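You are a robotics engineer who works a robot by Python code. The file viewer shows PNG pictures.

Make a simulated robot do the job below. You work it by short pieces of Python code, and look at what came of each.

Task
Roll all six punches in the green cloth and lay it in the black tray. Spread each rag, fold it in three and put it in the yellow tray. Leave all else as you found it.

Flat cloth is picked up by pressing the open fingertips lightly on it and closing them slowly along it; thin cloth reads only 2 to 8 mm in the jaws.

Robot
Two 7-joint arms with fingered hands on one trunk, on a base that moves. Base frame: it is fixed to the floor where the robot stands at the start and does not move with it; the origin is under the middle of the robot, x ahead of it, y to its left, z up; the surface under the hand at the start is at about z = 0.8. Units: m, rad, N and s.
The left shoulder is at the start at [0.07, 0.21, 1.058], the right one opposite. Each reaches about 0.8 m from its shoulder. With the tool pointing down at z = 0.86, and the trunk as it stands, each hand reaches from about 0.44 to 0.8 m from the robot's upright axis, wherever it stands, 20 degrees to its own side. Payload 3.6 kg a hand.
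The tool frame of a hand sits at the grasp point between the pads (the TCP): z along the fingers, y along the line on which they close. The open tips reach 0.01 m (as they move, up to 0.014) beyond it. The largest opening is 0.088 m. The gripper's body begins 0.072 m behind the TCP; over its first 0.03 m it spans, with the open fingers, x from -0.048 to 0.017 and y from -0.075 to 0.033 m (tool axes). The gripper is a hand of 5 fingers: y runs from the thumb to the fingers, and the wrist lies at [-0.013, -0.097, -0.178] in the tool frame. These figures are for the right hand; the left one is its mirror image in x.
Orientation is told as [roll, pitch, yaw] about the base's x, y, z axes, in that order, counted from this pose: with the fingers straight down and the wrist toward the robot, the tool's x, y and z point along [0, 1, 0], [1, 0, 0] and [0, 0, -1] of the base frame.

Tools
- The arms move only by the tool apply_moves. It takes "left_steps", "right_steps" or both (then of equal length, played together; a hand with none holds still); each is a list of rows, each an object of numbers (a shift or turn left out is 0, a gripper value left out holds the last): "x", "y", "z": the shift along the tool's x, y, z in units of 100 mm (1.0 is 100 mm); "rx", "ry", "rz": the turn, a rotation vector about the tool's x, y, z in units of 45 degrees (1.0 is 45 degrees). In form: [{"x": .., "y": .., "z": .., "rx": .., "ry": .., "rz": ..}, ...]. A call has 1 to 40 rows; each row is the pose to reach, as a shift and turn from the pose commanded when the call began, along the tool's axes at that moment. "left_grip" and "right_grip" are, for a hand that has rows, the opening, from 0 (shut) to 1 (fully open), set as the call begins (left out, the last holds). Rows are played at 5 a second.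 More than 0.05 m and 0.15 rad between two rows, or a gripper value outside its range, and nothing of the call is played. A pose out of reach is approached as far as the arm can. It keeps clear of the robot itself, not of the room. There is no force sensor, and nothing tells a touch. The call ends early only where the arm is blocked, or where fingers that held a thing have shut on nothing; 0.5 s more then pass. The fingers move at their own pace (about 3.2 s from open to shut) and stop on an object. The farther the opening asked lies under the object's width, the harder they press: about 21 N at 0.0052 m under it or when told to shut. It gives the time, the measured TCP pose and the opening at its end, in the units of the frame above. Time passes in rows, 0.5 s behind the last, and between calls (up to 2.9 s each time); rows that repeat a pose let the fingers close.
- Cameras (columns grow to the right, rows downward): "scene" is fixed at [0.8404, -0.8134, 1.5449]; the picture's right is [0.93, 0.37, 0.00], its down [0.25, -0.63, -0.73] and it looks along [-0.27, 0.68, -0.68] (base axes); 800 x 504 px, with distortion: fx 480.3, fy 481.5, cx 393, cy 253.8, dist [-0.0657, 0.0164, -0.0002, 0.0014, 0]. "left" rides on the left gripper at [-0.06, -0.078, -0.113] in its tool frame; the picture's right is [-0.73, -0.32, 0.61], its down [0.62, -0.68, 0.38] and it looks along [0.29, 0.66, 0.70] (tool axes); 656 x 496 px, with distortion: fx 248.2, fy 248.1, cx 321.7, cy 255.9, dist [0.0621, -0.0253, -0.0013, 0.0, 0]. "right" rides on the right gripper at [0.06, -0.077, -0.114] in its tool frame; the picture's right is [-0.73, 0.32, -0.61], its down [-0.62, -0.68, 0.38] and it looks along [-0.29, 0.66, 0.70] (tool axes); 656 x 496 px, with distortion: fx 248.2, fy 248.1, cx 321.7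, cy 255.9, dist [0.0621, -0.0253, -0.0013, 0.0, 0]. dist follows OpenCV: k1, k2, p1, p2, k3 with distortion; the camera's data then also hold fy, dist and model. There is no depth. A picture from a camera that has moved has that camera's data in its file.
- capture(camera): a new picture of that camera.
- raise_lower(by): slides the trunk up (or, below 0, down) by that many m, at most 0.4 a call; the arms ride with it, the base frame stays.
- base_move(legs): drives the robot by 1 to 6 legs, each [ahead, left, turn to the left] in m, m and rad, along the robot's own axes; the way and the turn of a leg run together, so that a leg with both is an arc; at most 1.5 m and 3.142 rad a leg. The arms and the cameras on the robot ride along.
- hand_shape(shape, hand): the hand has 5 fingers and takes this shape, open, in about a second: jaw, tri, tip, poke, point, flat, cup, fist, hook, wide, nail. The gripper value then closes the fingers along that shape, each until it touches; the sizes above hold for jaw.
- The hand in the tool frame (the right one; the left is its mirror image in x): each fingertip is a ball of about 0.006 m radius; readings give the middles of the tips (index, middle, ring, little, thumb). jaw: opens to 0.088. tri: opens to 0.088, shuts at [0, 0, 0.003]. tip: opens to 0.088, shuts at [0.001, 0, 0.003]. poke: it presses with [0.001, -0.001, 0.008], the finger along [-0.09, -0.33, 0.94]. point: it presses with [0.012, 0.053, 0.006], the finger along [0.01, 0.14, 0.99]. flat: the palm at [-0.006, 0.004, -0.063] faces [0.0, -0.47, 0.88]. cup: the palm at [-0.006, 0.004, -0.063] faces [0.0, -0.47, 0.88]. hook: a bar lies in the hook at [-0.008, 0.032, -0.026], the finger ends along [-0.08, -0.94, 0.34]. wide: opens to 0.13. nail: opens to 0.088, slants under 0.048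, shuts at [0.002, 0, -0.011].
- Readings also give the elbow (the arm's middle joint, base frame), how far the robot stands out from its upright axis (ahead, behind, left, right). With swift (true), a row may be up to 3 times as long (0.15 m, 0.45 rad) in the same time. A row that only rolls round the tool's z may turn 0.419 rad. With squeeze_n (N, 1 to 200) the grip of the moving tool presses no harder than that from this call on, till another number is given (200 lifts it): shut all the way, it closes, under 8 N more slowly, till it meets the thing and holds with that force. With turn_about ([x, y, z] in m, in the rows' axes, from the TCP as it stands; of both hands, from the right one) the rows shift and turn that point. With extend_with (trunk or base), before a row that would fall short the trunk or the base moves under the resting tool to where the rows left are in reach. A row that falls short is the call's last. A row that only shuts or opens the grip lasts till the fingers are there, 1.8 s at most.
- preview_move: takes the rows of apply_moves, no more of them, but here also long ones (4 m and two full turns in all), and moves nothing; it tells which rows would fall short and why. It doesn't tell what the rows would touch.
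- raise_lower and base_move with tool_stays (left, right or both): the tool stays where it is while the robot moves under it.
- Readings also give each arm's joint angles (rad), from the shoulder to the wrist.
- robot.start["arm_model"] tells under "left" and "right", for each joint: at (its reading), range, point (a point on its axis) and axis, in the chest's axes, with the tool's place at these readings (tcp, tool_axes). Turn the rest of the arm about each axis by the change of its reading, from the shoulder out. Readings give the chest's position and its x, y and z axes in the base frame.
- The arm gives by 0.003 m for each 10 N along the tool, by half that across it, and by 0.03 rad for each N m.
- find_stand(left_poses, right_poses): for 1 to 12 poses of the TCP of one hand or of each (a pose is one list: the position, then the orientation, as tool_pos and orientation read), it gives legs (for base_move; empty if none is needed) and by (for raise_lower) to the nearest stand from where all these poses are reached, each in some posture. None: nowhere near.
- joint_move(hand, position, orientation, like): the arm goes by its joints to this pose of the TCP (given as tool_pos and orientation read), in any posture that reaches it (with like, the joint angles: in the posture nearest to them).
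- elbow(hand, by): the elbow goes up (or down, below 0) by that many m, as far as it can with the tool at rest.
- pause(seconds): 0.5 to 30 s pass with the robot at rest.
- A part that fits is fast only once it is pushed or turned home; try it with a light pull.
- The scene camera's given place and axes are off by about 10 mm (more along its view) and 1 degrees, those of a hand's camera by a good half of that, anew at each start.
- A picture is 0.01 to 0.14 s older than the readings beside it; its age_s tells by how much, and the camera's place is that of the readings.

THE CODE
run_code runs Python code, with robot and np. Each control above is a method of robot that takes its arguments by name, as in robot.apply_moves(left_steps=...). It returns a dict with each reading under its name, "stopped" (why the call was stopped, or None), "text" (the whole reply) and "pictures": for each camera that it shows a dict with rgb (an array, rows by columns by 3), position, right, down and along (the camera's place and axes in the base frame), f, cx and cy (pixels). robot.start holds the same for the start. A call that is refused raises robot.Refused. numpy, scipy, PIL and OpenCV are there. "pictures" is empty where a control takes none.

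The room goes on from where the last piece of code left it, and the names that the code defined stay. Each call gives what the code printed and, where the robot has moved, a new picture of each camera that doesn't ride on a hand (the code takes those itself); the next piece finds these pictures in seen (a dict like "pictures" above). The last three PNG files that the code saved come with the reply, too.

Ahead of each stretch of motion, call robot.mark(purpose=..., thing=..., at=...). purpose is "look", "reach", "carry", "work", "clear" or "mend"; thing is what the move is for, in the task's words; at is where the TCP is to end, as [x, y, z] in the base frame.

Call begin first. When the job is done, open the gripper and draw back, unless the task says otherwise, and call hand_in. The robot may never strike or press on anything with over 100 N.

Request:
begin()

```text
The code runs in /workdir/runs/start0.
t: 0.0
left_tool_pos: [0.5533, 0.1308, 1.04]
left_orientation: [0.0, 0.002, 0.002]
left_width: 0.0876
left_shape: jaw
left_fingertips: [[-0.0051, 0.0493, 0.002], [0.0092, 0.0494, 0.0029], [0.0231, 0.0499, 0.0002], [0.036, 0.048, -0.0157], [-0.0001, -0.0494, 0.0014]]
left_joint angles: [2.023, 0.703, -1.641, 1.784, 1.381, -1.412, 1.101]
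left_elbow: [0.298, 0.387, 1.167]
right_tool_pos: [0.4889, -0.2518, 1.0003]
right_orientation: [0.0, 0.0, 0.0]
right_width: 0.0876
right_shape: jaw
right_fingertips: [[0.0056, 0.0488, 0.0022], [-0.0081, 0.0506, 0.0028], [-0.0234, 0.0503, 0.0], [-0.0362, 0.0484, -0.0164], [0.0005, -0.0498, 0.0007]]
right_joint angles: [1.915, 1.173, -1.548, 2.112, 1.335, -1.412, 0.956]
right_elbow: [0.207, -0.482, 1.108]
trunk travel left (down, up): [-0.594, 0.346]
robot x, y, heading: [-0.0023, 0.001, -0.001]
stands out: [0.62, 0.27, 0.45, 0.55]
chest position: [0.0029, -0.0005, 1.0581]
chest axes: [[1.0, 0.0, -0.0027], [0.0, 1.0, 0.0005], [0.0027, -0.0005, 1.0]]
at 0 s; pictures: scene
```

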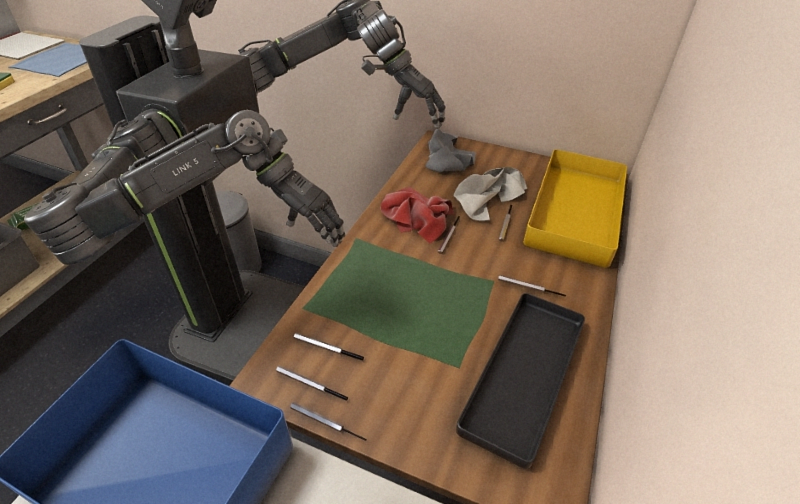

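```python
import numpy as np, cv2, os
from PIL import Image
print(robot.start.keys())
print(robot.start['arm_model'])
S=robot.start['pictures']['scene']
print({k:v for k,v in S.items() if k!='rgb'})
def cap(c):
    r=robot.capture(camera=c); return r['pictures'][c]
L=cap('left'); R=cap('right')
print({k:v for k,v in L.items() if k!='rgb'})
Image.fromarray(L['rgb']).save('l.png'); Image.fromarray(R['rgb']).save('r.png')
Image.fromarray(S['rgb']).crop((220,110,660,504)).resize((1320,1182),Image.LANCZOS).save('s.png')
```

```text
dict_keys(['stopped', 'text', 't', 'left_tool_pos', 'left_orientation', 'left_width', 'left_shape', 'left_fingertips', 'left_joint angles', 'left_elbow', 'right_tool_pos', 'right_orientation', 'right_width', 'right_shape', 'right_fingertips', 'right_joint angles', 'right_elbow', 'trunk travel left (down, up)', 'robot x, y, heading', 'stands out', 'chest position', 'chest axes', 'pictures', 'arm_model'])
{'left': {'at': [2.02214, 0.70337, -1.64043, 1.78338, 1.38143, -1.41162, 1.10183], 'range': [[-1.15192, 2.96706], [-0.40143, 2.56563], [-2.56563, 2.56563], [0.03491, 2.51327], [-2.86234, 2.86234], [-1.41372, 1.41372], [-3.00197, 3.00197]], 'point': [[0.0671, 0.1429, 0.0003], [0.0671, 0.2108, 0.0002], [0.1302, 0.2704, 0.031], [0.2951, 0.3871, 0.1092], [0.3605, 0.3189, 0.1336], [0.45, 0.1446, 0.1624], [0.4833, 0.1446, 0.1186]], 'axis': [[0.0, -1.0, 0.0005], [-0.4387, 0.0004, 0.8986], [-0.6853, -0.647, -0.3342], [0.3971, 0.0527, -0.9162], [-0.4521, 0.8801, -0.1453], [-0.7097, -0.4536, -0.5391], [-0.6052, 0.0006, 0.7961]], 'slides': [False, False, False, False, False, False, False], 'tcp': [0.5477, 0.1318, -0.015], 'tool_axes': [[-0.0011, 1.0, -0.0016], [1.0, 0.0011, 0.0042], [0.0042, -0.0016, -1.0]]}, 'right': {'at': [1.9148, 1.17234, -1.54811, 2.11167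, 1.33553, -1.41215, 0.95696], 'range': [[-1.15192, 2.96706], [-0.40143, 2.56563], [-2.56563, 2.56563], [0.03491, 2.51327], [-2.86234, 2.86234], [-1.41372, 1.41372], [-3.00197, 3.00197]], 'point': [[0.0671, -0.1418, 0.0004], [0.0671, -0.2098, 0.0004], [0.1007, -0.2946, 0.0126], [0.204, -0.4812, 0.0507], [0.2771, -0.4232, 0.0794], [0.3857, -0.2633, 0.1227], [0.419, -0.2633, 0.0789]], 'axis': [[0.0, -1.0, 0.0005], [0.3398, -0.0005, -0.9405], [0.3648, -0.9216, 0.1323], [-0.3594, -0.0084, 0.9331], [0.5484, 0.8072, 0.2185], [0.6505, -0.576, 0.4951], [0.6055, -0.0003, -0.7958]], 'slides': [False, False, False, False, False, False, False], 'tcp': [0.4834, -0.2508, -0.0547], 'tool_axes': [[0.0001, 1.0, -0.0003], [1.0, -0.0001, 0.0046], [0.0046, -0.0003, -1.0]]}}
{'position': array([ 0.8404, -0.8134,  1.5449]), 'right': array([0.9306, 0.366 , 0.    ]), 'down': array([ 0.2497, -0.6348, -0.7312]), 'along': array([-0.2676,  0.6805, -0.6822]), 'f': 480.3, 'cx': 393.0, 'cy': 253.8, 'fy': 481.5, 'dist': array([-0.0657,  0.0164, -0.0002,  0.0014,  0.    ]), 'model': 'radial', 'age_s': 0.058}
{'position': array([0.4763, 0.071 , 1.1524]), 'right': array([-0.3242, -0.7264, -0.606 ]), 'down': array([-0.6823,  0.6233, -0.3821]), 'along': array([ 0.6552,  0.2896, -0.6977]), 'f': 248.2, 'cx': 321.7, 'cy': 255.9, 'fy': 248.1, 'dist': array([ 0.0621, -0.0253, -0.0013,  0.    ,  0.    ]), 'model': 'radial', 'age_s': 0.036}
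at 0 s; pictures: l.png, r.png, s.png
```

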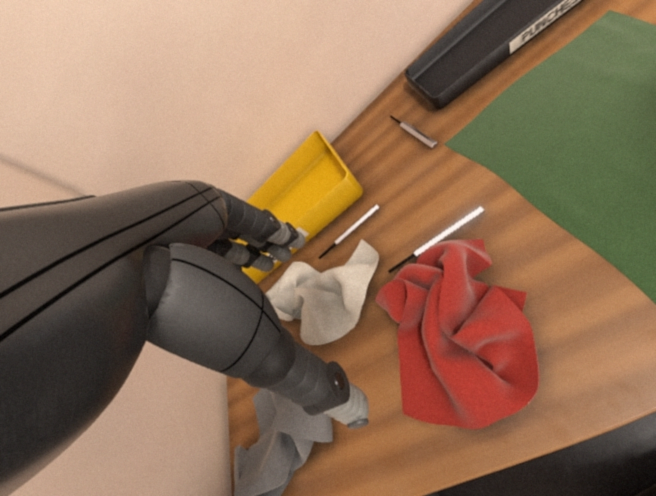

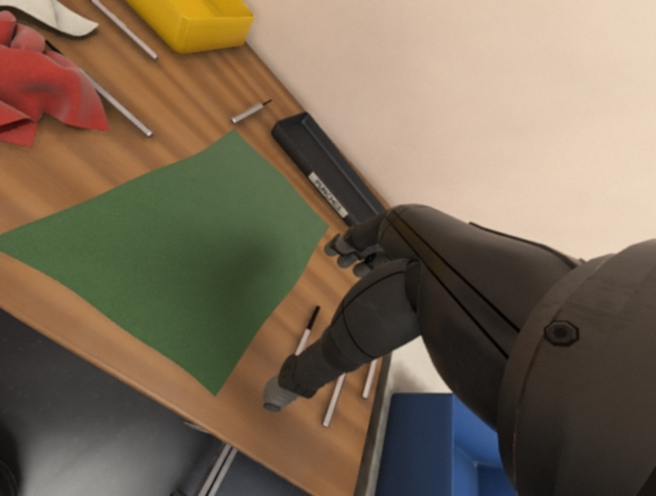

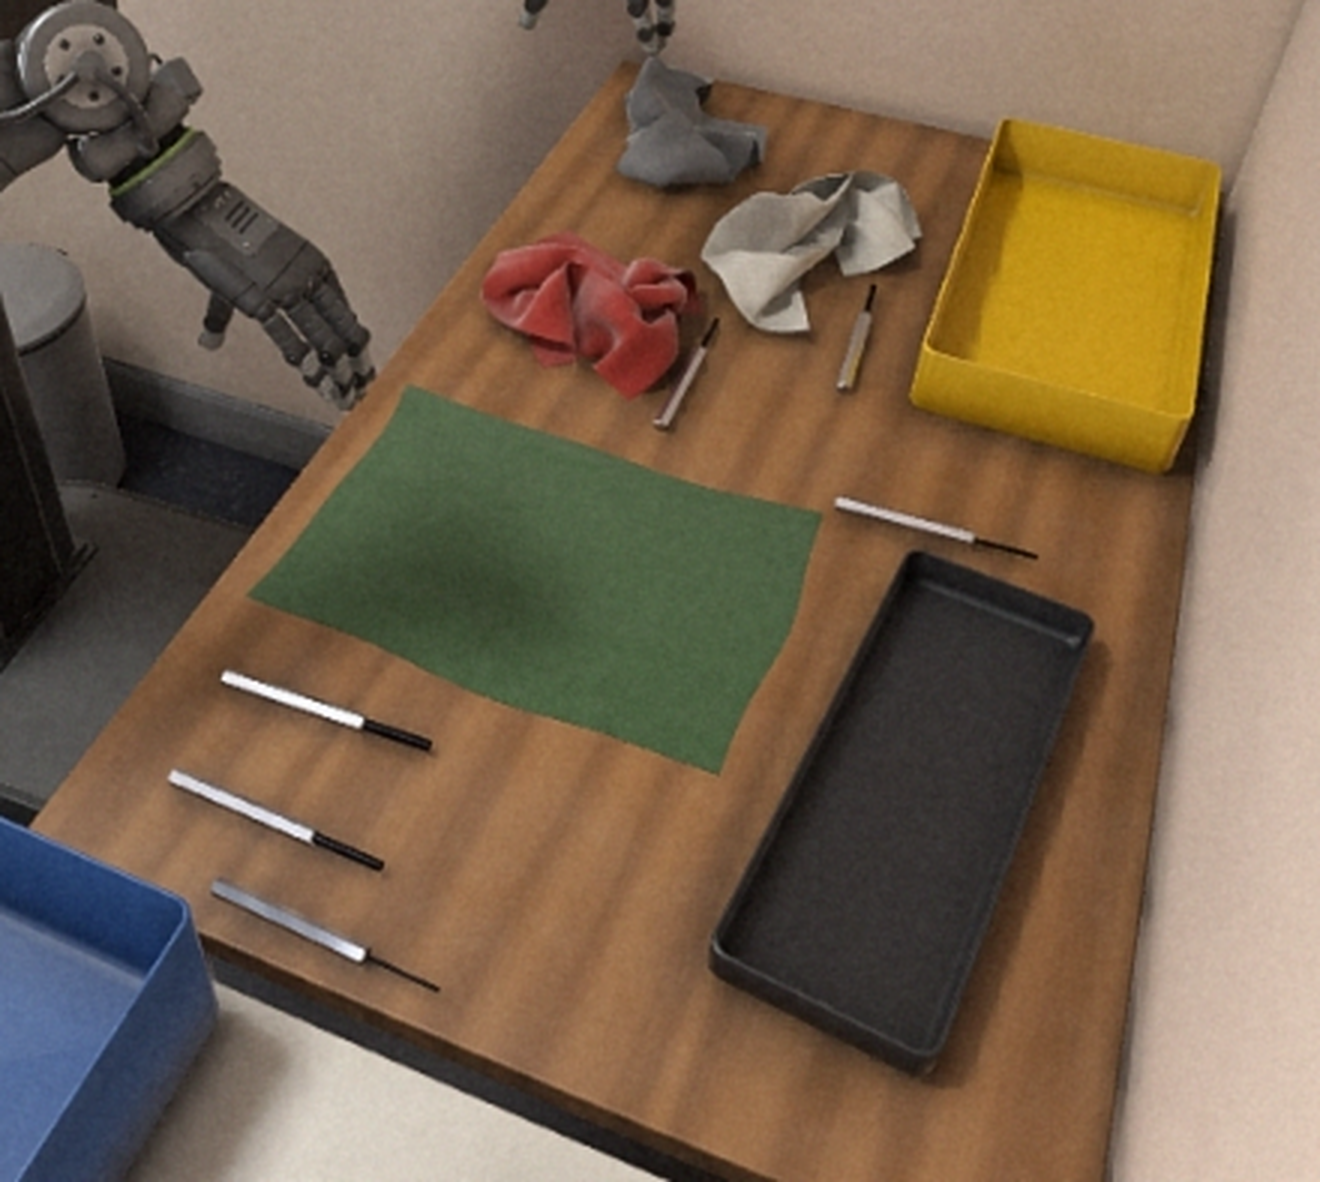

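```python
from scipy.spatial.transform import Rotation as Rot
def K(c): return np.array([[c['f'],0,c['cx']],[0,c['fy'],c['cy']],[0,0,1.]])
def Rm(c): return np.array([c['right'],c['down'],c['along']])
def ray(c,uv):
    p=cv2.undistortPoints(np.array(uv,float).reshape(-1,1,2),K(c),np.array(c['dist'])).reshape(-1,2)
    d=np.c_[p,np.ones(len(p))]@Rm(c)
    return d/np.linalg.norm(d,axis=1,keepdims=True)
def bp(c,uv,z=0.8):
    d=ray(c,uv); o=np.array(c['position'])
    return (o+d*((z-o[2])/d[:,2:3])).squeeze()
def proj(c,P):
    P=np.array(P,float).reshape(-1,3)
    q=(P-np.array(c['position']))@Rm(c).T
    x=q[:,0]/q[:,2]; y=q[:,1]/q[:,2]; k1,k2,p1,p2,k3=c['dist']
    r2=x*x+y*y; f=1+k1*r2+k2*r2*r2
    xd=x*f+2*p1*x*y+p2*(r2+2*x*x); yd=y*f+p1*(r2+2*y*y)+2*p2*x*y
    uv=np.c_[c['f']*xd+c['cx'],c['fy']*yd+c['cy']]
    uv[(q[:,2]<0.01)|(r2>3.3)]=-1000
    return uv
def tri(obs):
    A=np.zeros((3,3));b=np.zeros(3)
    for c,uv in obs:
        d=ray(c,uv)[0];M=np.eye(3)-np.outer(d,d);A+=M;b+=M@np.array(c['position'])
    p=np.linalg.solve(A,b)
    return p,[np.round(proj(c,p)[0]-uv,1) for c,uv in obs]
def top(c,x0=0.3,x1=1.0,y0=-0.6,y1=0.5,z=0.8,s=1000,grid=0.05,name=None):
    # up = +x, left = +y
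    W=int((y1-y0)*s);H=int((x1-x0)*s)
    ys=y1-(np.arange(W)+.5)/s; xs=x1-(np.arange(H)+.5)/s
    Y,X=np.meshgrid(ys,xs)
    uv=proj(c,np.c_[X.ravel(),Y.ravel(),np.full(X.size,z)]).astype(np.float32)
    im=cv2.remap(c['rgb'],uv[:,0].reshape(H,W),uv[:,1].reshape(H,W),cv2.INTER_CUBIC)
    im=np.ascontiguousarray(im)
    if grid:
        ov=im.copy()
        for x in np.arange(np.ceil(x0/grid-1e-6)*grid,x1,grid):
            r=int(round((x1-x)*s)); cv2.line(ov,(0,r),(W,r),(255,255,255),1)
        for y in np.arange(np.ceil(y0/grid-1e-6)*grid,y1,grid):
            r=int(round((y1-y)*s)); cv2.line(ov,(r,0),(r,H),(255,255,255),1)
        im=cv2.addWeighted(im,0.78,ov,0.22,0)
        for x in np.arange(np.ceil(x0/grid-1e-6)*grid,x1,grid):
            r=int(round((x1-x)*s)); cv2.putText(im,'%.2f'%x,(2,r-2),0,0.42,(0,255,255),1)
        for y in np.arange(np.ceil(y0/grid-1e-6)*grid,y1,grid):
            r=int(round((y1-y)*s)); cv2.putText(im,'%.2f'%y,(r+1,12),0,0.4,(0,255,255),1)
    if name: Image.fromarray(im).save(name)
    return im
np.set_printoptions(precision=4,suppress=True,linewidth=160)
S0,L0,R0=S,L,R
top(S,0.3,1.05,-0.65,0.55,name='ts.png',s=1200);top(L,0.3,1.05,-0.65,0.55,name='tl.png',s=1200);top(R,0.3,1.05,-0.65,0.55,name='tr.png',s=1200)
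print(tri([(S,(493.5,281)),(L,(446,144)),(R,(234,129))]))
print(tri([(S,(459.5,367)),(L,(610,11)),(R,(330,227))]))
print(tri([(S,(302.5,308.5)),(R,(217,395))]))
print(tri([(S,(440,251.5)),(L,(483,209)),(R,(151,134))]))
```

```text
(array([ 0.7895, -0.074 ,  0.8118]), [array([ 4.7, -1.7]), array([9. , 1.5]), array([-0.5, -2.4])])
(array([ 0.7783, -0.3102,  0.8105]), [array([ 3.8, -0.6]), array([8.7, 3.5]), array([ 1.8, -2.3])])
(array([ 0.4446, -0.2868,  0.8026]), [array([ 4. , -0.5]), array([-0.1,  8.6])])
(array([ 0.6584, -0.0312,  0.8148]), [array([ 5. , -1.3]), array([10.6,  0.7]), array([-2.6, -0.5])])
at 0 s; pictures: ts.png, tl.png, tr.png
```

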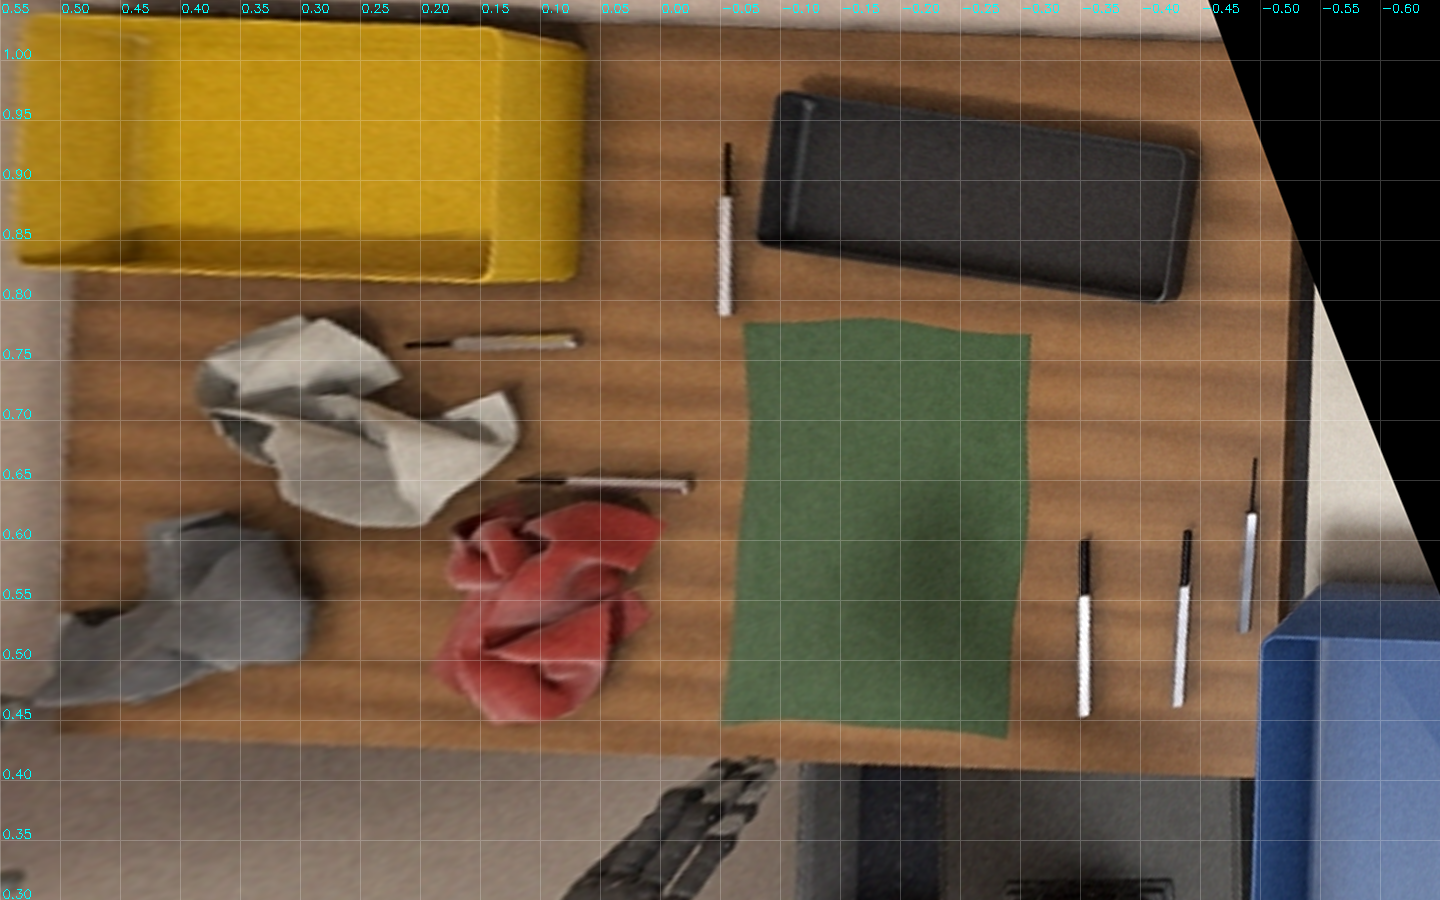

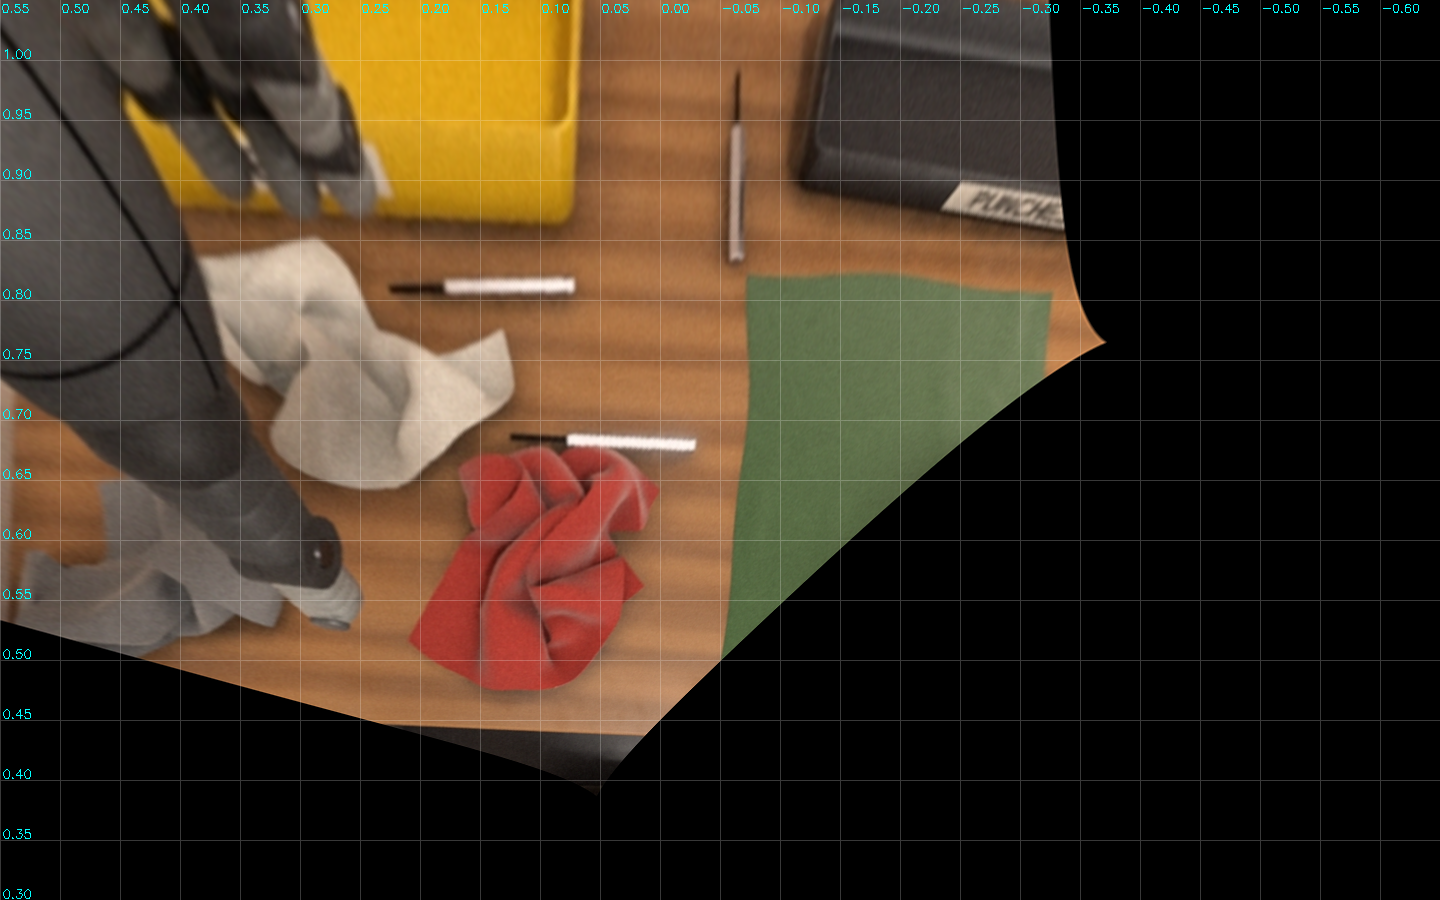

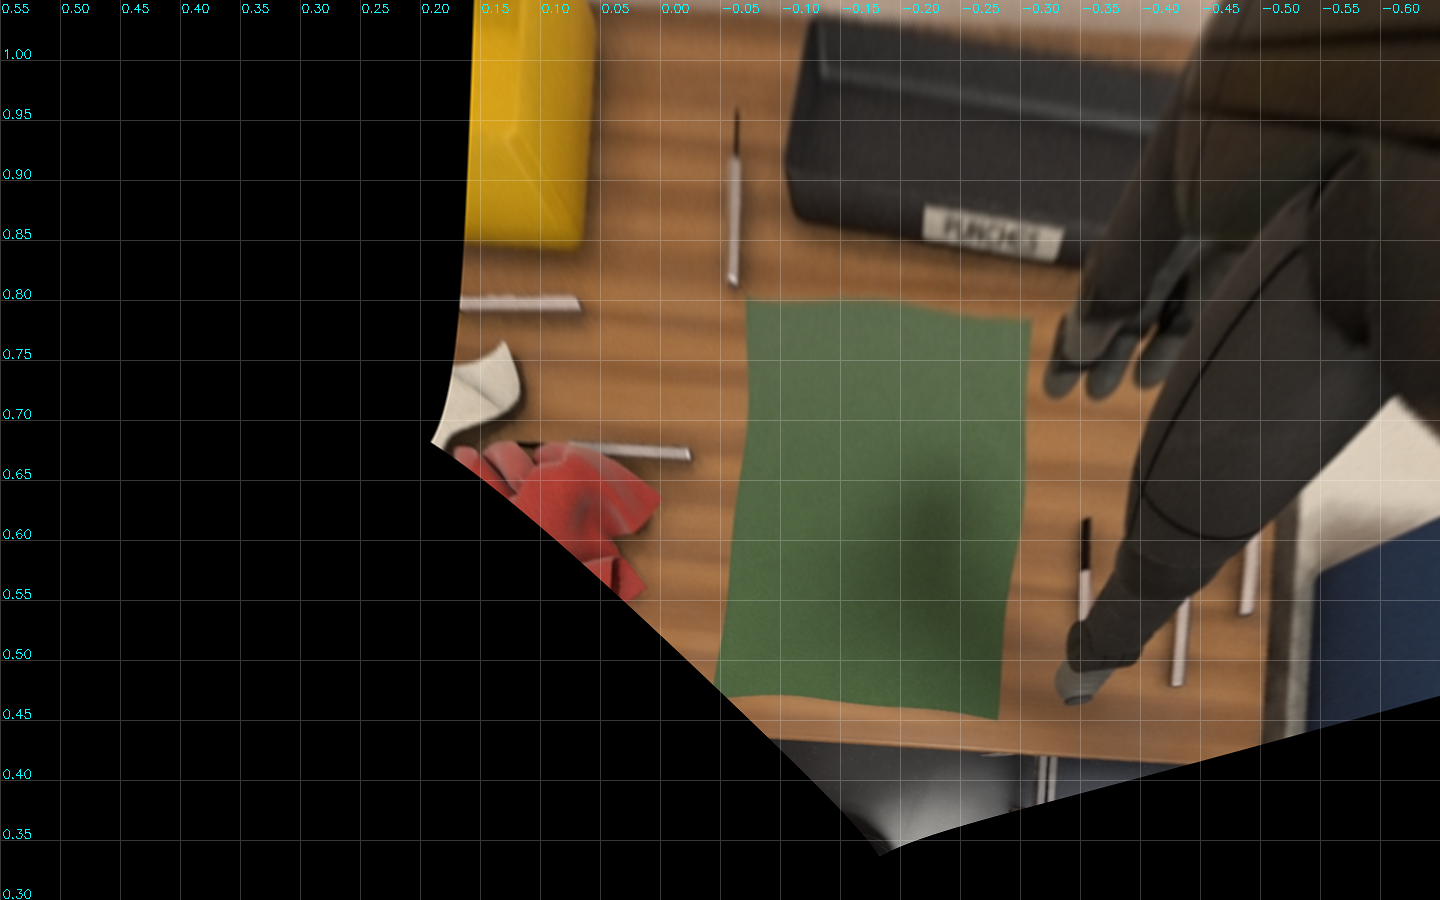

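```python
R_DOWN=np.array([[0,1,0],[1,0,0],[0,0,-1.]]).T
def ori2R(o): return Rot.from_euler('xyz',o).as_matrix()@R_DOWN
def R2ori(R): return Rot.from_matrix(R@R_DOWN.T).as_euler('xyz')
def tips(st,h): return np.array(st[h+'_tool_pos'])+np.array(st[h+'_fingertips'])@ori2R(st[h+'_orientation']).T
def zoom(c,box,k=6,pts=None,name=None,tick=10):
    x0,y0,x1,y1=box
    im=cv2.resize(c['rgb'][y0:y1,x0:x1],None,fx=k,fy=k,interpolation=cv2.INTER_CUBIC)
    if pts is not None:
        for u,v in pts: cv2.circle(im,(int((u-x0+.5)*k),int((v-y0+.5)*k)),3,(0,255,0),-1)
    for u in range((x0//tick+1)*tick,x1,tick):
        X=int((u-x0+.5)*k); cv2.line(im,(X,0),(X,8),(0,255,255),1); cv2.putText(im,str(u),(X-12,20),0,0.38,(0,255,255),1)
    for v in range((y0//tick+1)*tick,y1,tick):
        Y=int((v-y0+.5)*k); cv2.line(im,(0,Y),(8,Y),(0,255,255),1); cv2.putText(im,str(v),(10,Y+4),0,0.38,(0,255,255),1)
    if name: Image.fromarray(im).save(name)
    return im
st0=robot.start
a=zoom(S,(275,180,365,260),8,proj(S,tips(st0,'right'))); b=zoom(S,(380,70,470,150),8,proj(S,tips(st0,'left')))
Image.fromarray(np.hstack([a,b])).save('a.png')
zoom(L,(200,190,400,450),4,proj(L,tips(st0,'left')),'b.png')
zoom(R,(230,190,430,450),4,proj(R,tips(st0,'right')),'c.png')
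print(proj(S,tips(st0,'right')),proj(S,tips(st0,'left')),proj(L,tips(st0,'left')),proj(R,tips(st0,'right')))
```

```text
[[350.6755 233.2829]
 [348.2686 238.6028]
 [344.1581 242.8383]
 [339.1095 239.9615]
 [299.871  221.3321]] [[448.8558 123.6692]
 [450.6919 121.1674]
 [452.7488 117.3491]
 [454.1253 108.1356]
 [407.4    114.6333]] [[305.8861 244.3945]
 [292.9302 257.1649]
 [277.3651 266.9205]
 [249.1685 272.0546]
 [358.3209 391.5   ]] [[334.3829 244.3002]
 [347.6665 254.7563]
 [364.2673 266.2615]
 [392.6152 270.9931]
 [282.0851 390.4167]]
at 0 s; pictures: a.png, b.png, c.png
```

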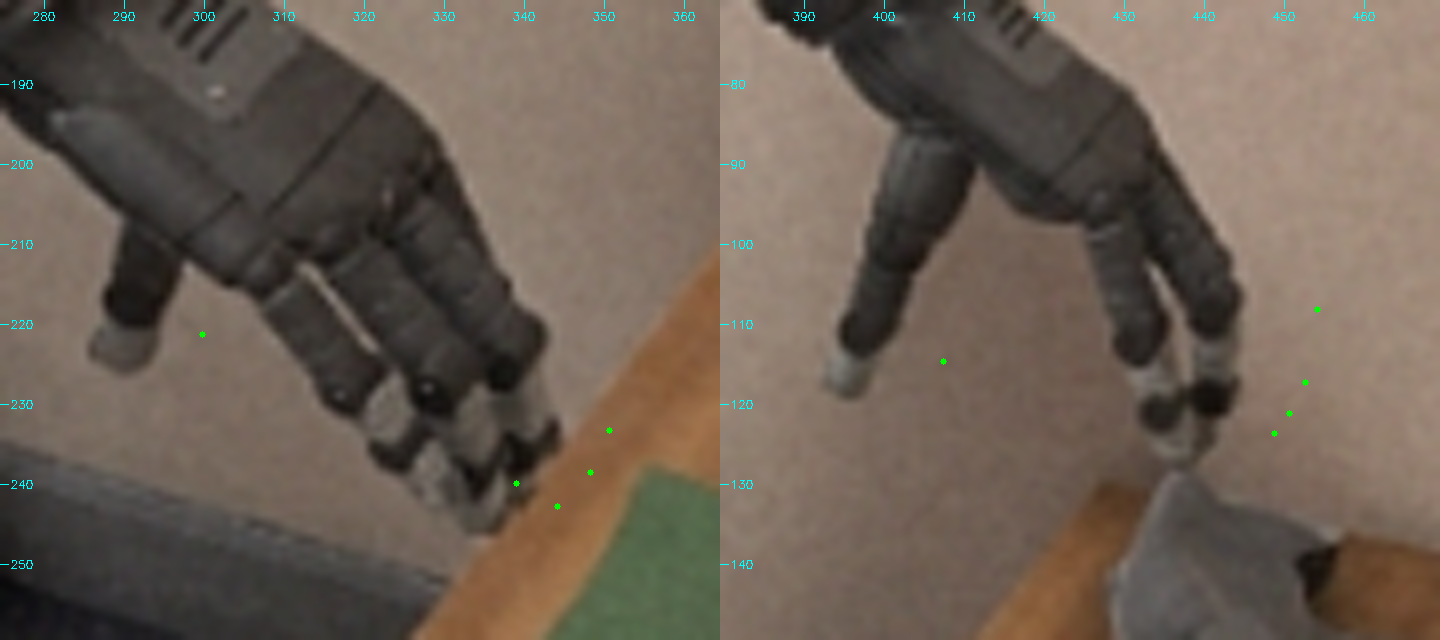

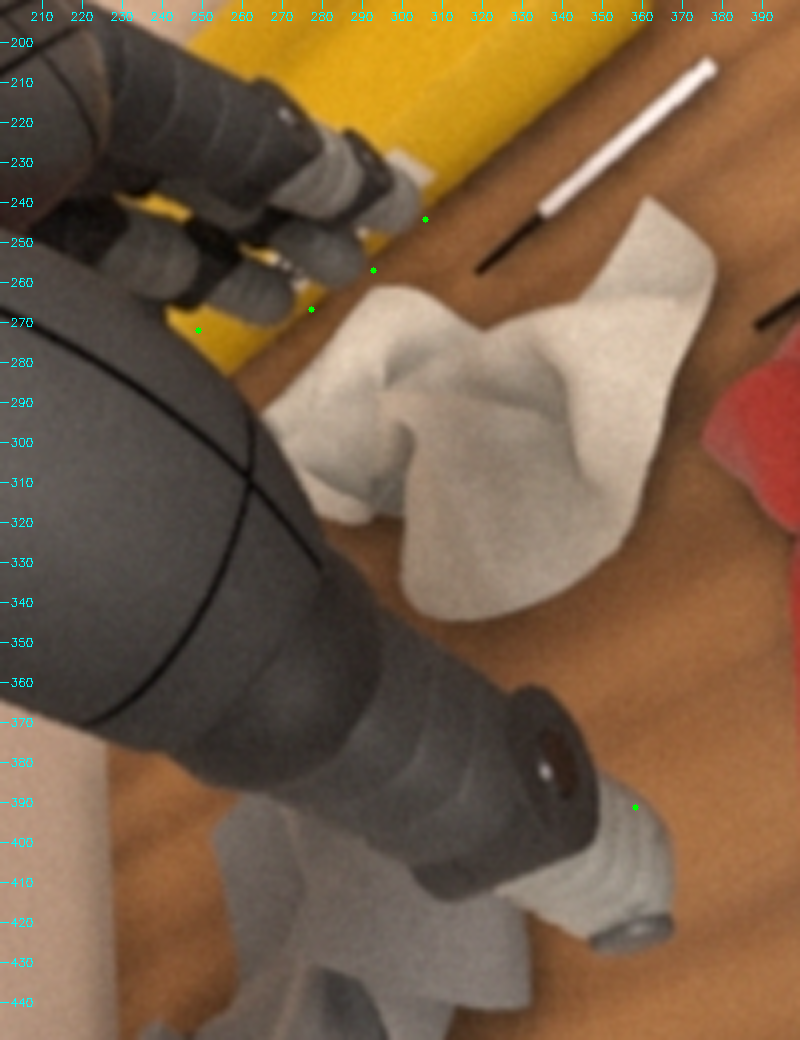

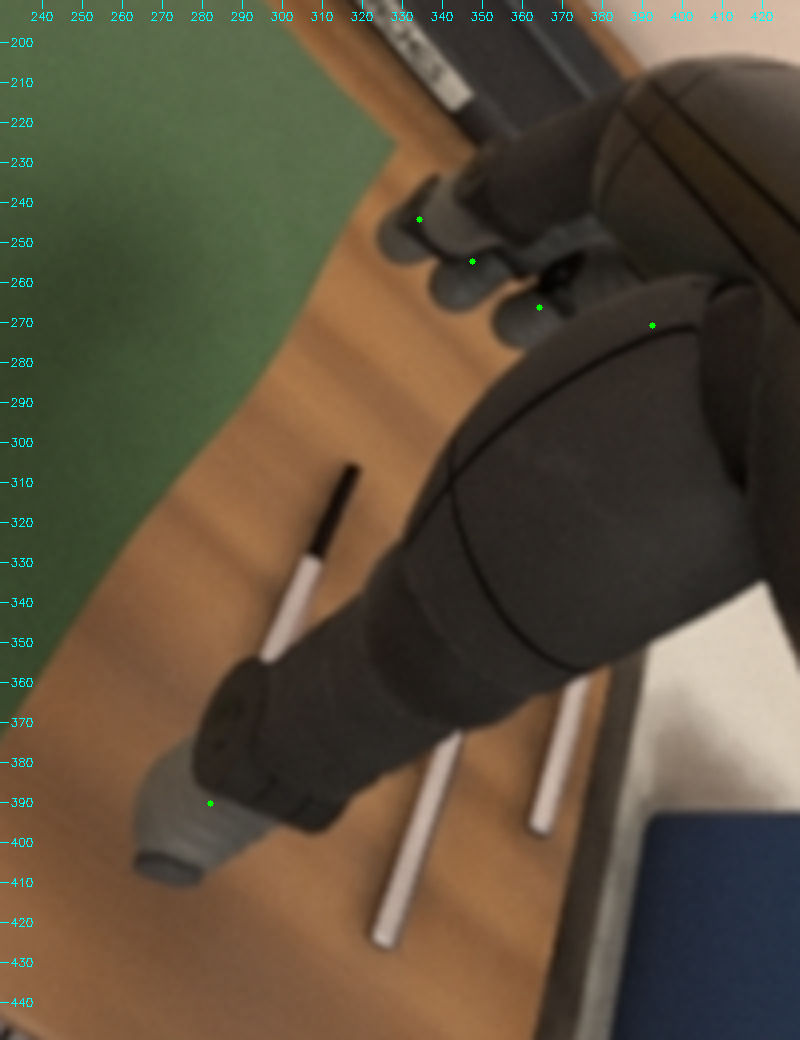

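```python
from scipy.optimize import least_squares
def t2px(c,col,row): return proj(c,[1.05-row/1200,0.55-col/1200,0.8])[0]
feat=[ # (dz over table or None, {cam:(col,row)})
(0.001,{'S':(744,323),'L':(746,274),'R':(745,296)}),
(0.001,{'S':(1031,335),'L':(1052,293),'R':(1032,319)}),
(0.001,{'S':(1007,739),'R':(998,720)}),
(0.005,{'S':(728,143),'L':(738,70),'R':(737,108)}),
(0.005,{'S':(405,345),'L':(389,289)}),
(0.005,{'S':(517,481),'L':(510,437)}),
(None,{'S':(503,391),'L':(503,329),'R':(505,341)}),
(None,{'S':(662,522),'L':(659,490),'R':(661,497)}),
(None,{'S':(650,615),'L':(644,586),'R':(647,588)}),
(0.005,{'S':(1086,540),'R':(1086,518)}),
(0.005,{'S':(1085,596),'R':(1085,571)}),
(0.005,{'S':(1178,704),'R':(1177,683)}),
(0.005,{'S':(1244,630),'R':(1246,611)}),
(0.005,{'S':(686,486),'L':(694,445),'R':(688,455)}),
(0.005,{'S':(573,342),'L':(573,286),'R':(580,304)}),
]
cams0={'S':S0,'L':L0,'R':R0}
obsF=[(dz,{k:t2px(cams0[k],*v) for k,v in o.items()}) for dz,o in feat]
tr,tl=tips(st0,'right'),tips(st0,'left')
known=[('S',tr[4],(290.3,222.3),1),('S',tr[2],(334.5,243),1),('S',tr[3],(329,240),1),('S',tl[4],(395.5,116),1),('S',tl[0],(437,125),1),
('L',tl[0],(297,240.5),1.5),('L',tl[1],(283,253.5),1.5),('L',tl[2],(265,263.5),1.5),('L',tl[4],(352,406),4),
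('R',tr[0],(331,248),1.5),('R',tr[1],(344.5,260),1.5),('R',tr[2],(360,269),1.5),('R',tr[4],(277,394),4)]
def adj(c,p):
    # p: shift and turn in the camera's own axes
    M=Rm(c); d=dict(c); d['position']=np.array(c['position'])+p[:3]@M
    M2=Rot.from_rotvec(p[3:6]).as_matrix().T@M
    d['right'],d['down'],d['along']=M2
    return d
def resid(v):
    P={'S':v[0:6],'L':v[6:12],'R':v[12:18]}; zt=v[18]
    C={k:adj(cams0[k],P[k]) for k in P}
    r=[P['S'][:3]/[.01,.01,.02],P['S'][3:]/.0175,P['L'][:3]/.006,P['L'][3:]/.012,P['R'][:3]/.006,P['R'][3:]/.012,[(zt-.8)/.02]]
    for i,(dz,o) in enumerate(obsF):
        X=v[19+3*i:22+3*i]
        if dz is not None: r.append([(X[2]-zt-dz)/.001])
        for k,uv in o.items(): r.append((proj(C[k],X)[0]-uv)/0.8)
    for k,X,uv,s in known: r.append((proj(C[k],X)[0]-uv)/s)
    return np.concatenate(r)
v0=np.r_[np.zeros(18),.8,np.concatenate([bp(S0,o['S']) for dz,o in obsF])]
sol=least_squares(resid,v0,loss='soft_l1')
v=sol.x;print(v[:18].reshape(3,6),v[18],sol.cost);print(v[19:].reshape(-1,3));print(np.round(resid(v),1))
cov=np.linalg.inv(sol.jac.T@sol.jac);print(np.sqrt(np.diag(cov))[:25])
CAL={'scene':v[0:6],'left':v[6:12],'right':v[12:18]};ZT=v[18]
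```

```text
[[ 0.0015  0.0001 -0.012  -0.0003  0.0204  0.0066]
 [ 0.0032  0.0025  0.015  -0.0011  0.012   0.0082]
 [ 0.0033 -0.0018 -0.0041  0.0057 -0.0048 -0.0048]] 0.8003219585413877 11.212533552175582
[[ 0.8064 -0.0651  0.8013]
 [ 0.7903 -0.308   0.8011]
 [ 0.451  -0.2821  0.801 ]
 [ 0.9581 -0.0582  0.8055]
 [ 0.7931  0.2158  0.8053]
 [ 0.6774  0.1226  0.8053]
 [ 0.7546  0.1256  0.8129]
 [ 0.6377  0.0052  0.8002]
 [ 0.5613  0.0175  0.7989]
 [ 0.6193 -0.3534  0.805 ]
 [ 0.5742 -0.3524  0.8054]
 [ 0.4821 -0.4295  0.8054]
 [ 0.5424 -0.4858  0.8055]
 [ 0.6694 -0.0208  0.8057]
 [ 0.7942  0.0714  0.8054]]
[ 0.2  0.  -0.6 -0.   1.2  0.4  0.5  0.4  2.5 -0.1  1.   0.7  0.5 -0.3 -0.7  0.5 -0.4 -0.4  0.  -0.   0.4 -0.2  0.1 -0.2 -0.3  0.2 -0.3 -0.6 -0.1 -0.3 -0.1
  0.3 -0.1 -0.4 -0.7 -0.7  0.2 -0.2  0.1  0.4  0.1  0.6  0.  -0.4 -0.2 -0.  -0.   0.  -0.  -0.  -0.   0.  -0.1  0.  -0.   0.5 -0.4  0.3 -0.  -0.1  0.1 -1.1
  0.2 -0.3 -0.1  0.  -0.  -0.2  0.5  0.1  0.2  0.1 -0.3 -0.3  0.3 -0.5  0.4  0.3  0.1  1.  -0.1 -0.   0.7  0.1  0.4  0.1 -0.   0.2  0.2  0.1  0.2 -0.2  0.1
  0.3 -0.8  0.1 -0.4  0.7  0.6  0.1  0.1  0.4  1.   0.4 -0.3 -0.6 -0.3 -0.3 -0.2 -0.5  0.1  0.   0.3  0.4 -0.1 -0.1 -0.2 -0.4 -0.7 -0.3  0.1  0.4  0.7  0.5
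 -0.2 -0.1  0.3 -0.3 -0.9  0.2  0.6  0.  -0.7]
[0.0055 0.0047 0.0066 0.0052 0.0057 0.004  0.0013 0.0012 0.0019 0.0057 0.0058 0.0041 0.0013 0.0013 0.0016 0.0049 0.006  0.0033 0.002  0.0026 0.0016 0.0021
 0.0028 0.0022 0.0022]
at 0 s; pictures: none, as the robot has not moved
```

```python
def capc(n): return adj(cap(n),CAL[n])
S=adj(S0,CAL['scene']);L=adj(L0,CAL['left']);R=adj(R0,CAL['right'])
top(S,0.38,1.08,-0.6,0.55,name='ts.png',s=1300)
top(L,0.42,0.92,-0.1,0.55,name='tl.png',s=2000)
top(R,0.40,1.0,-0.55,0.1,name='tr.png',s=1800)
import inspect
print([m for m in dir(robot) if not m.startswith('_')])
for m in ['apply_moves','preview_move','base_move','raise_lower','hand_shape','joint_move','find_stand','mark','elbow']:
    try: print(m,inspect.signature(getattr(robot,m)), getattr(robot,m).__doc__)
    except Exception as e: print(m,e)
```

```text
['Refused', 'start']
apply_moves (**given) None
preview_move (**given) None
base_move (**given) None
raise_lower (**given) None
hand_shape (**given) None
joint_move (**given) None
find_stand (**given) None
mark (**given) None
elbow (**given) None
at 0 s; pictures: ts.png, tl.png, tr.png
```

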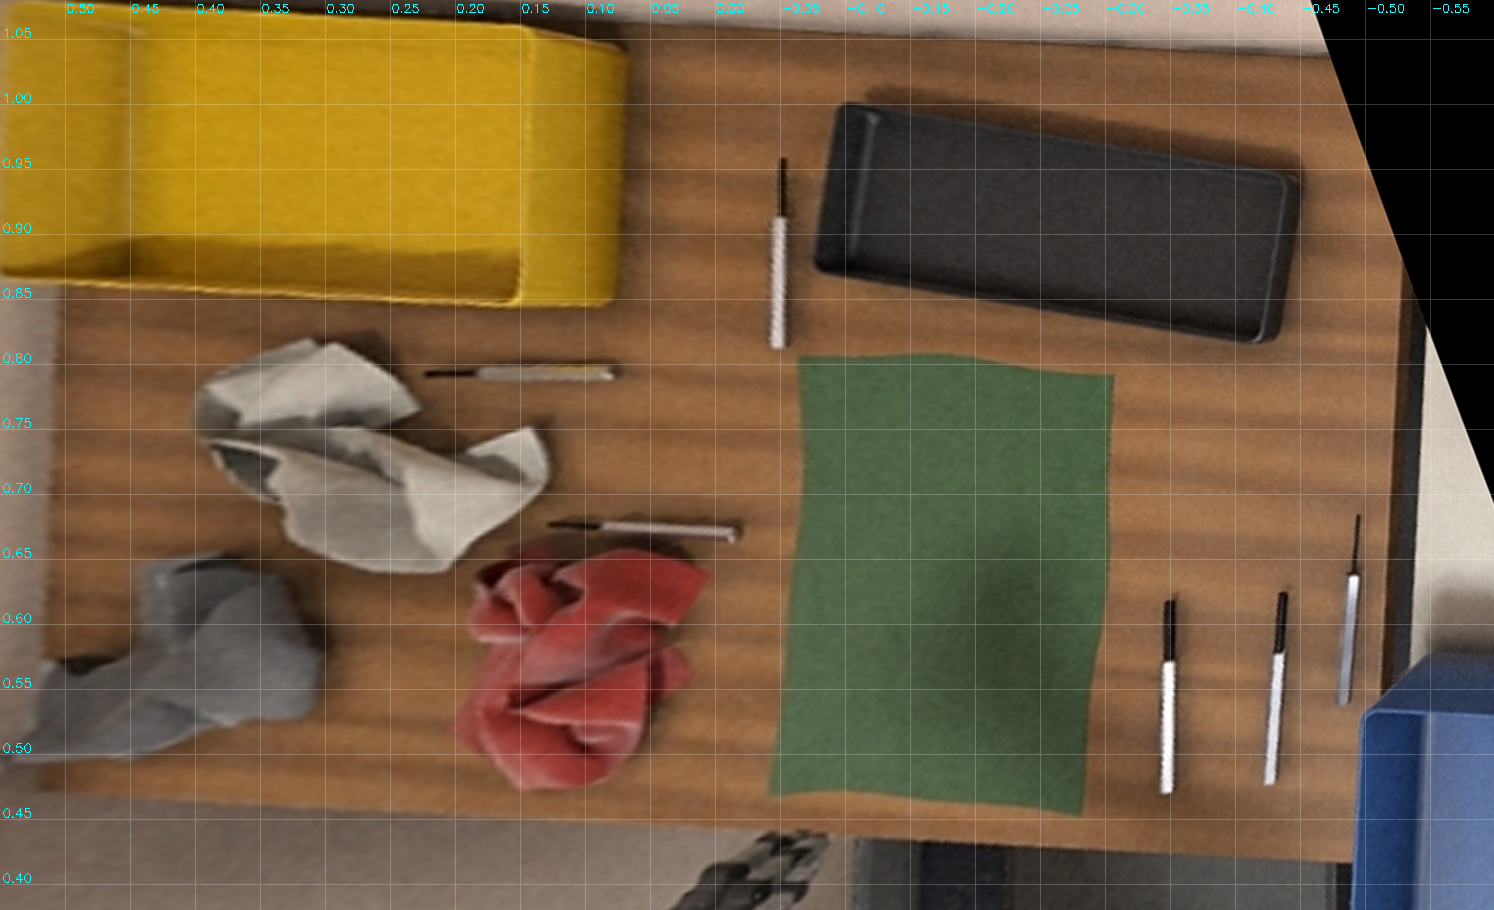

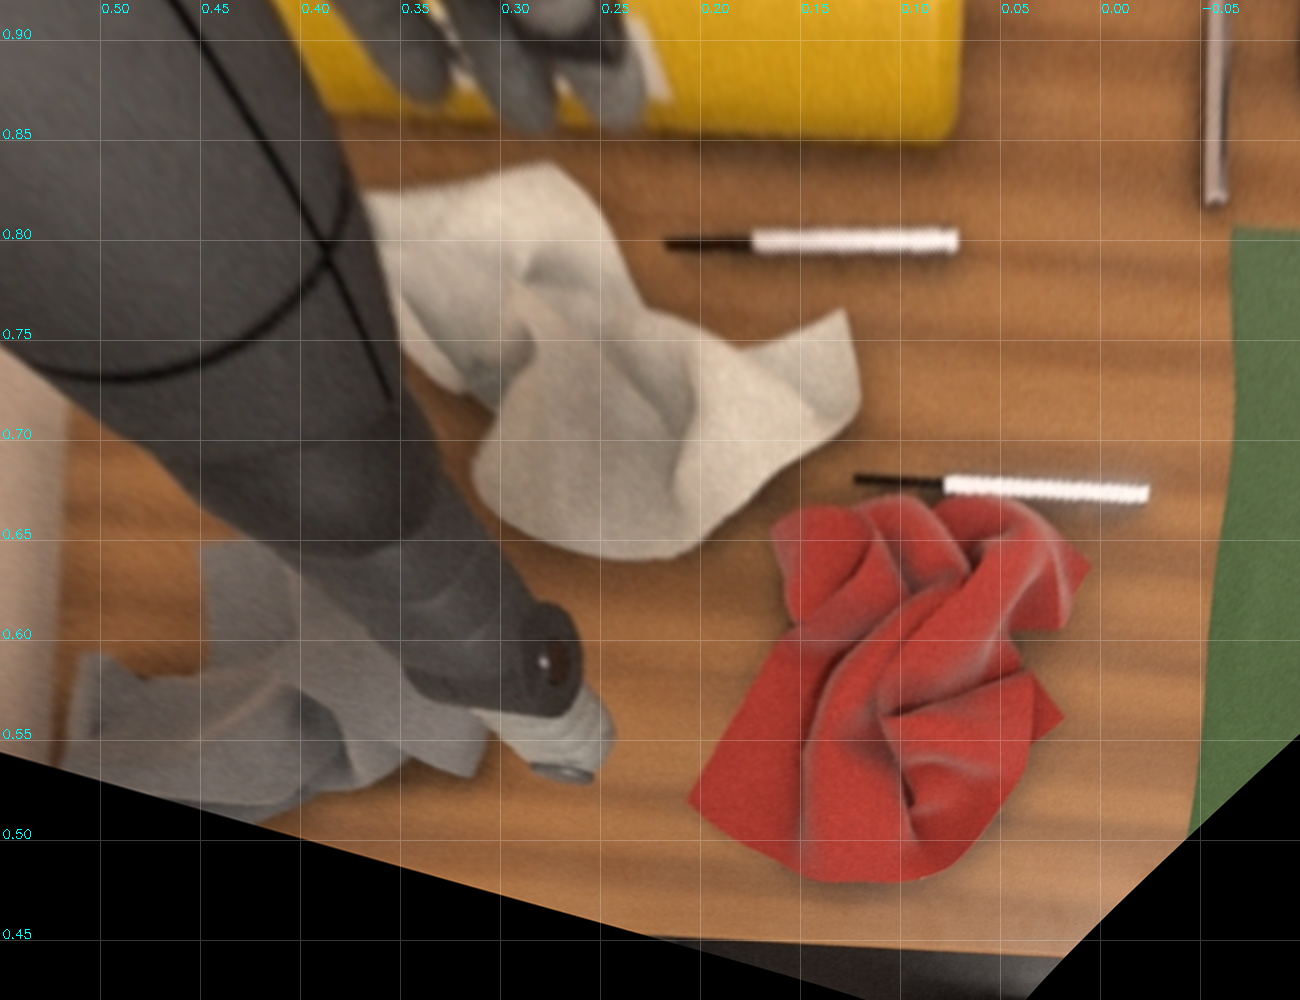

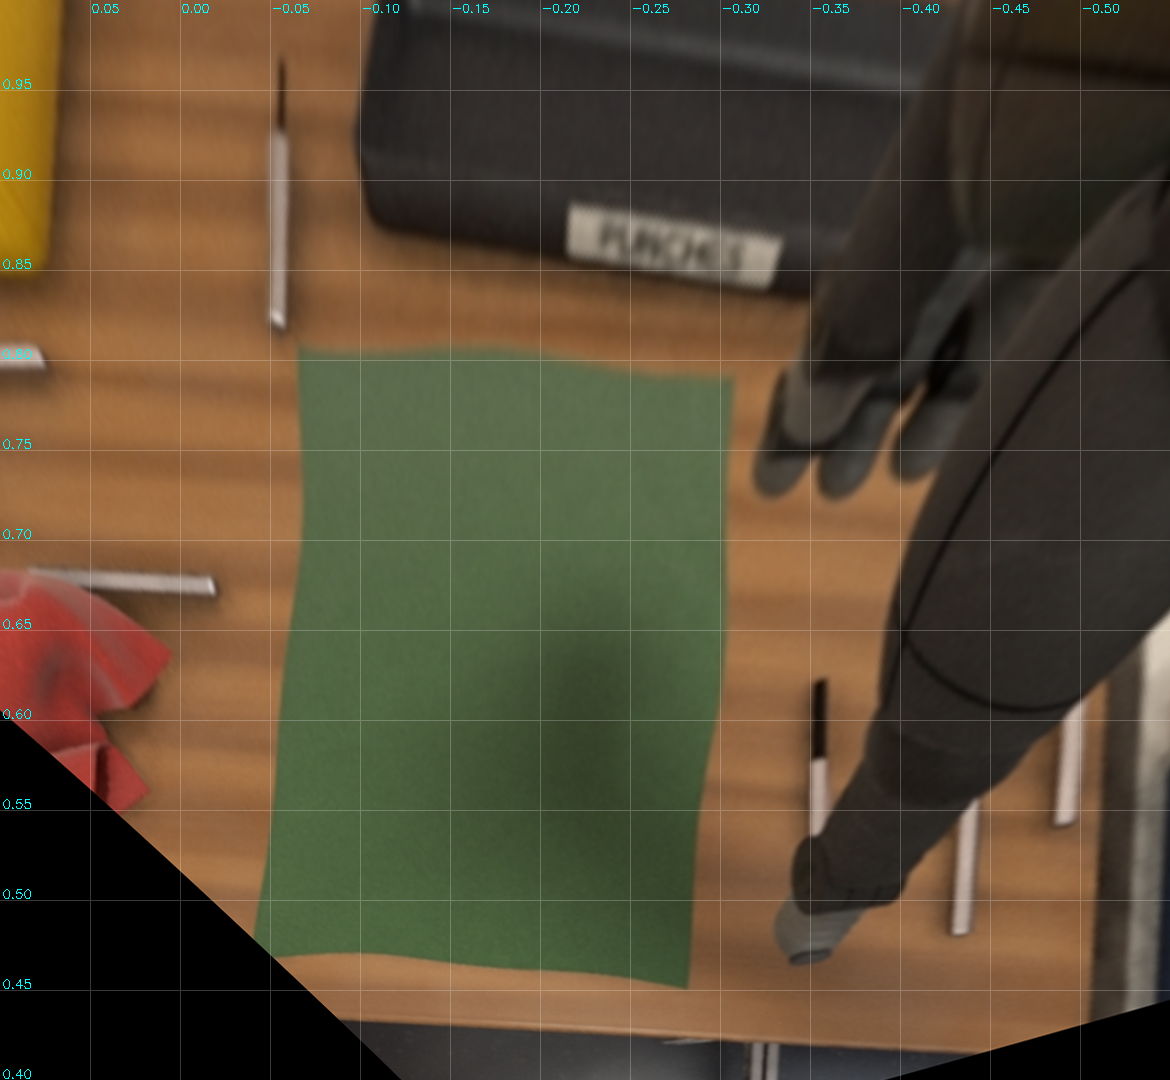

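```python
def gam(c,g=0.55):
    d=dict(c); d['rgb']=(255*(c['rgb']/255.)**g).astype(np.uint8); return d
a=zoom(gam(S),(100,150,400,504),3,tick=20); Image.fromarray(a).save('a.png')
zoom(gam(R),(0,260,656,496),2,name='b.png',tick=20)
zoom(gam(L),(380,0,656,496),2,name='c.png',tick=20)
print('bin corner',tri([(S,(283,409)),(R,(392,393))]))
for z in (0.8,0.85,0.9): print(z,bp(S,[(283,409),(123,340)],z))
for z in (0.05,0.1,0.15,0.2): print(z,bp(S,[(168,343),(180,357),(232,377),(262,274),(300,283)],z)[:,:2].ravel())
```

```text
bin corner (array([ 0.5515, -0.5099,  0.8398]), [array([ 3.5, -0.3]), array([1.2, 4.3])])
0.8 [[ 0.5297 -0.4953  0.8   ]
 [ 0.1632 -0.4818  0.8   ]]
0.85 [[ 0.5507 -0.5169  0.85  ]
 [ 0.2085 -0.5043  0.85  ]]
0.9 [[ 0.5716 -0.5385  0.9   ]
 [ 0.2538 -0.5268  0.9   ]]
0.05 [-0.3396 -0.0895 -0.2541 -0.1253 -0.0205 -0.1266 -0.1954  0.3659 -0.0127  0.3779]
0.1 [-0.3001 -0.1139 -0.2175 -0.1485  0.0083 -0.1497 -0.1608  0.3264  0.0158  0.338 ]
0.15 [-0.2607 -0.1382 -0.1809 -0.1716  0.0371 -0.1728 -0.1262  0.2869  0.0444  0.2981]
0.2 [-0.2213 -0.1625 -0.1444 -0.1947  0.0659 -0.1959 -0.0916  0.2474  0.0729  0.2582]
at 0 s; pictures: a.png, b.png, c.png
```

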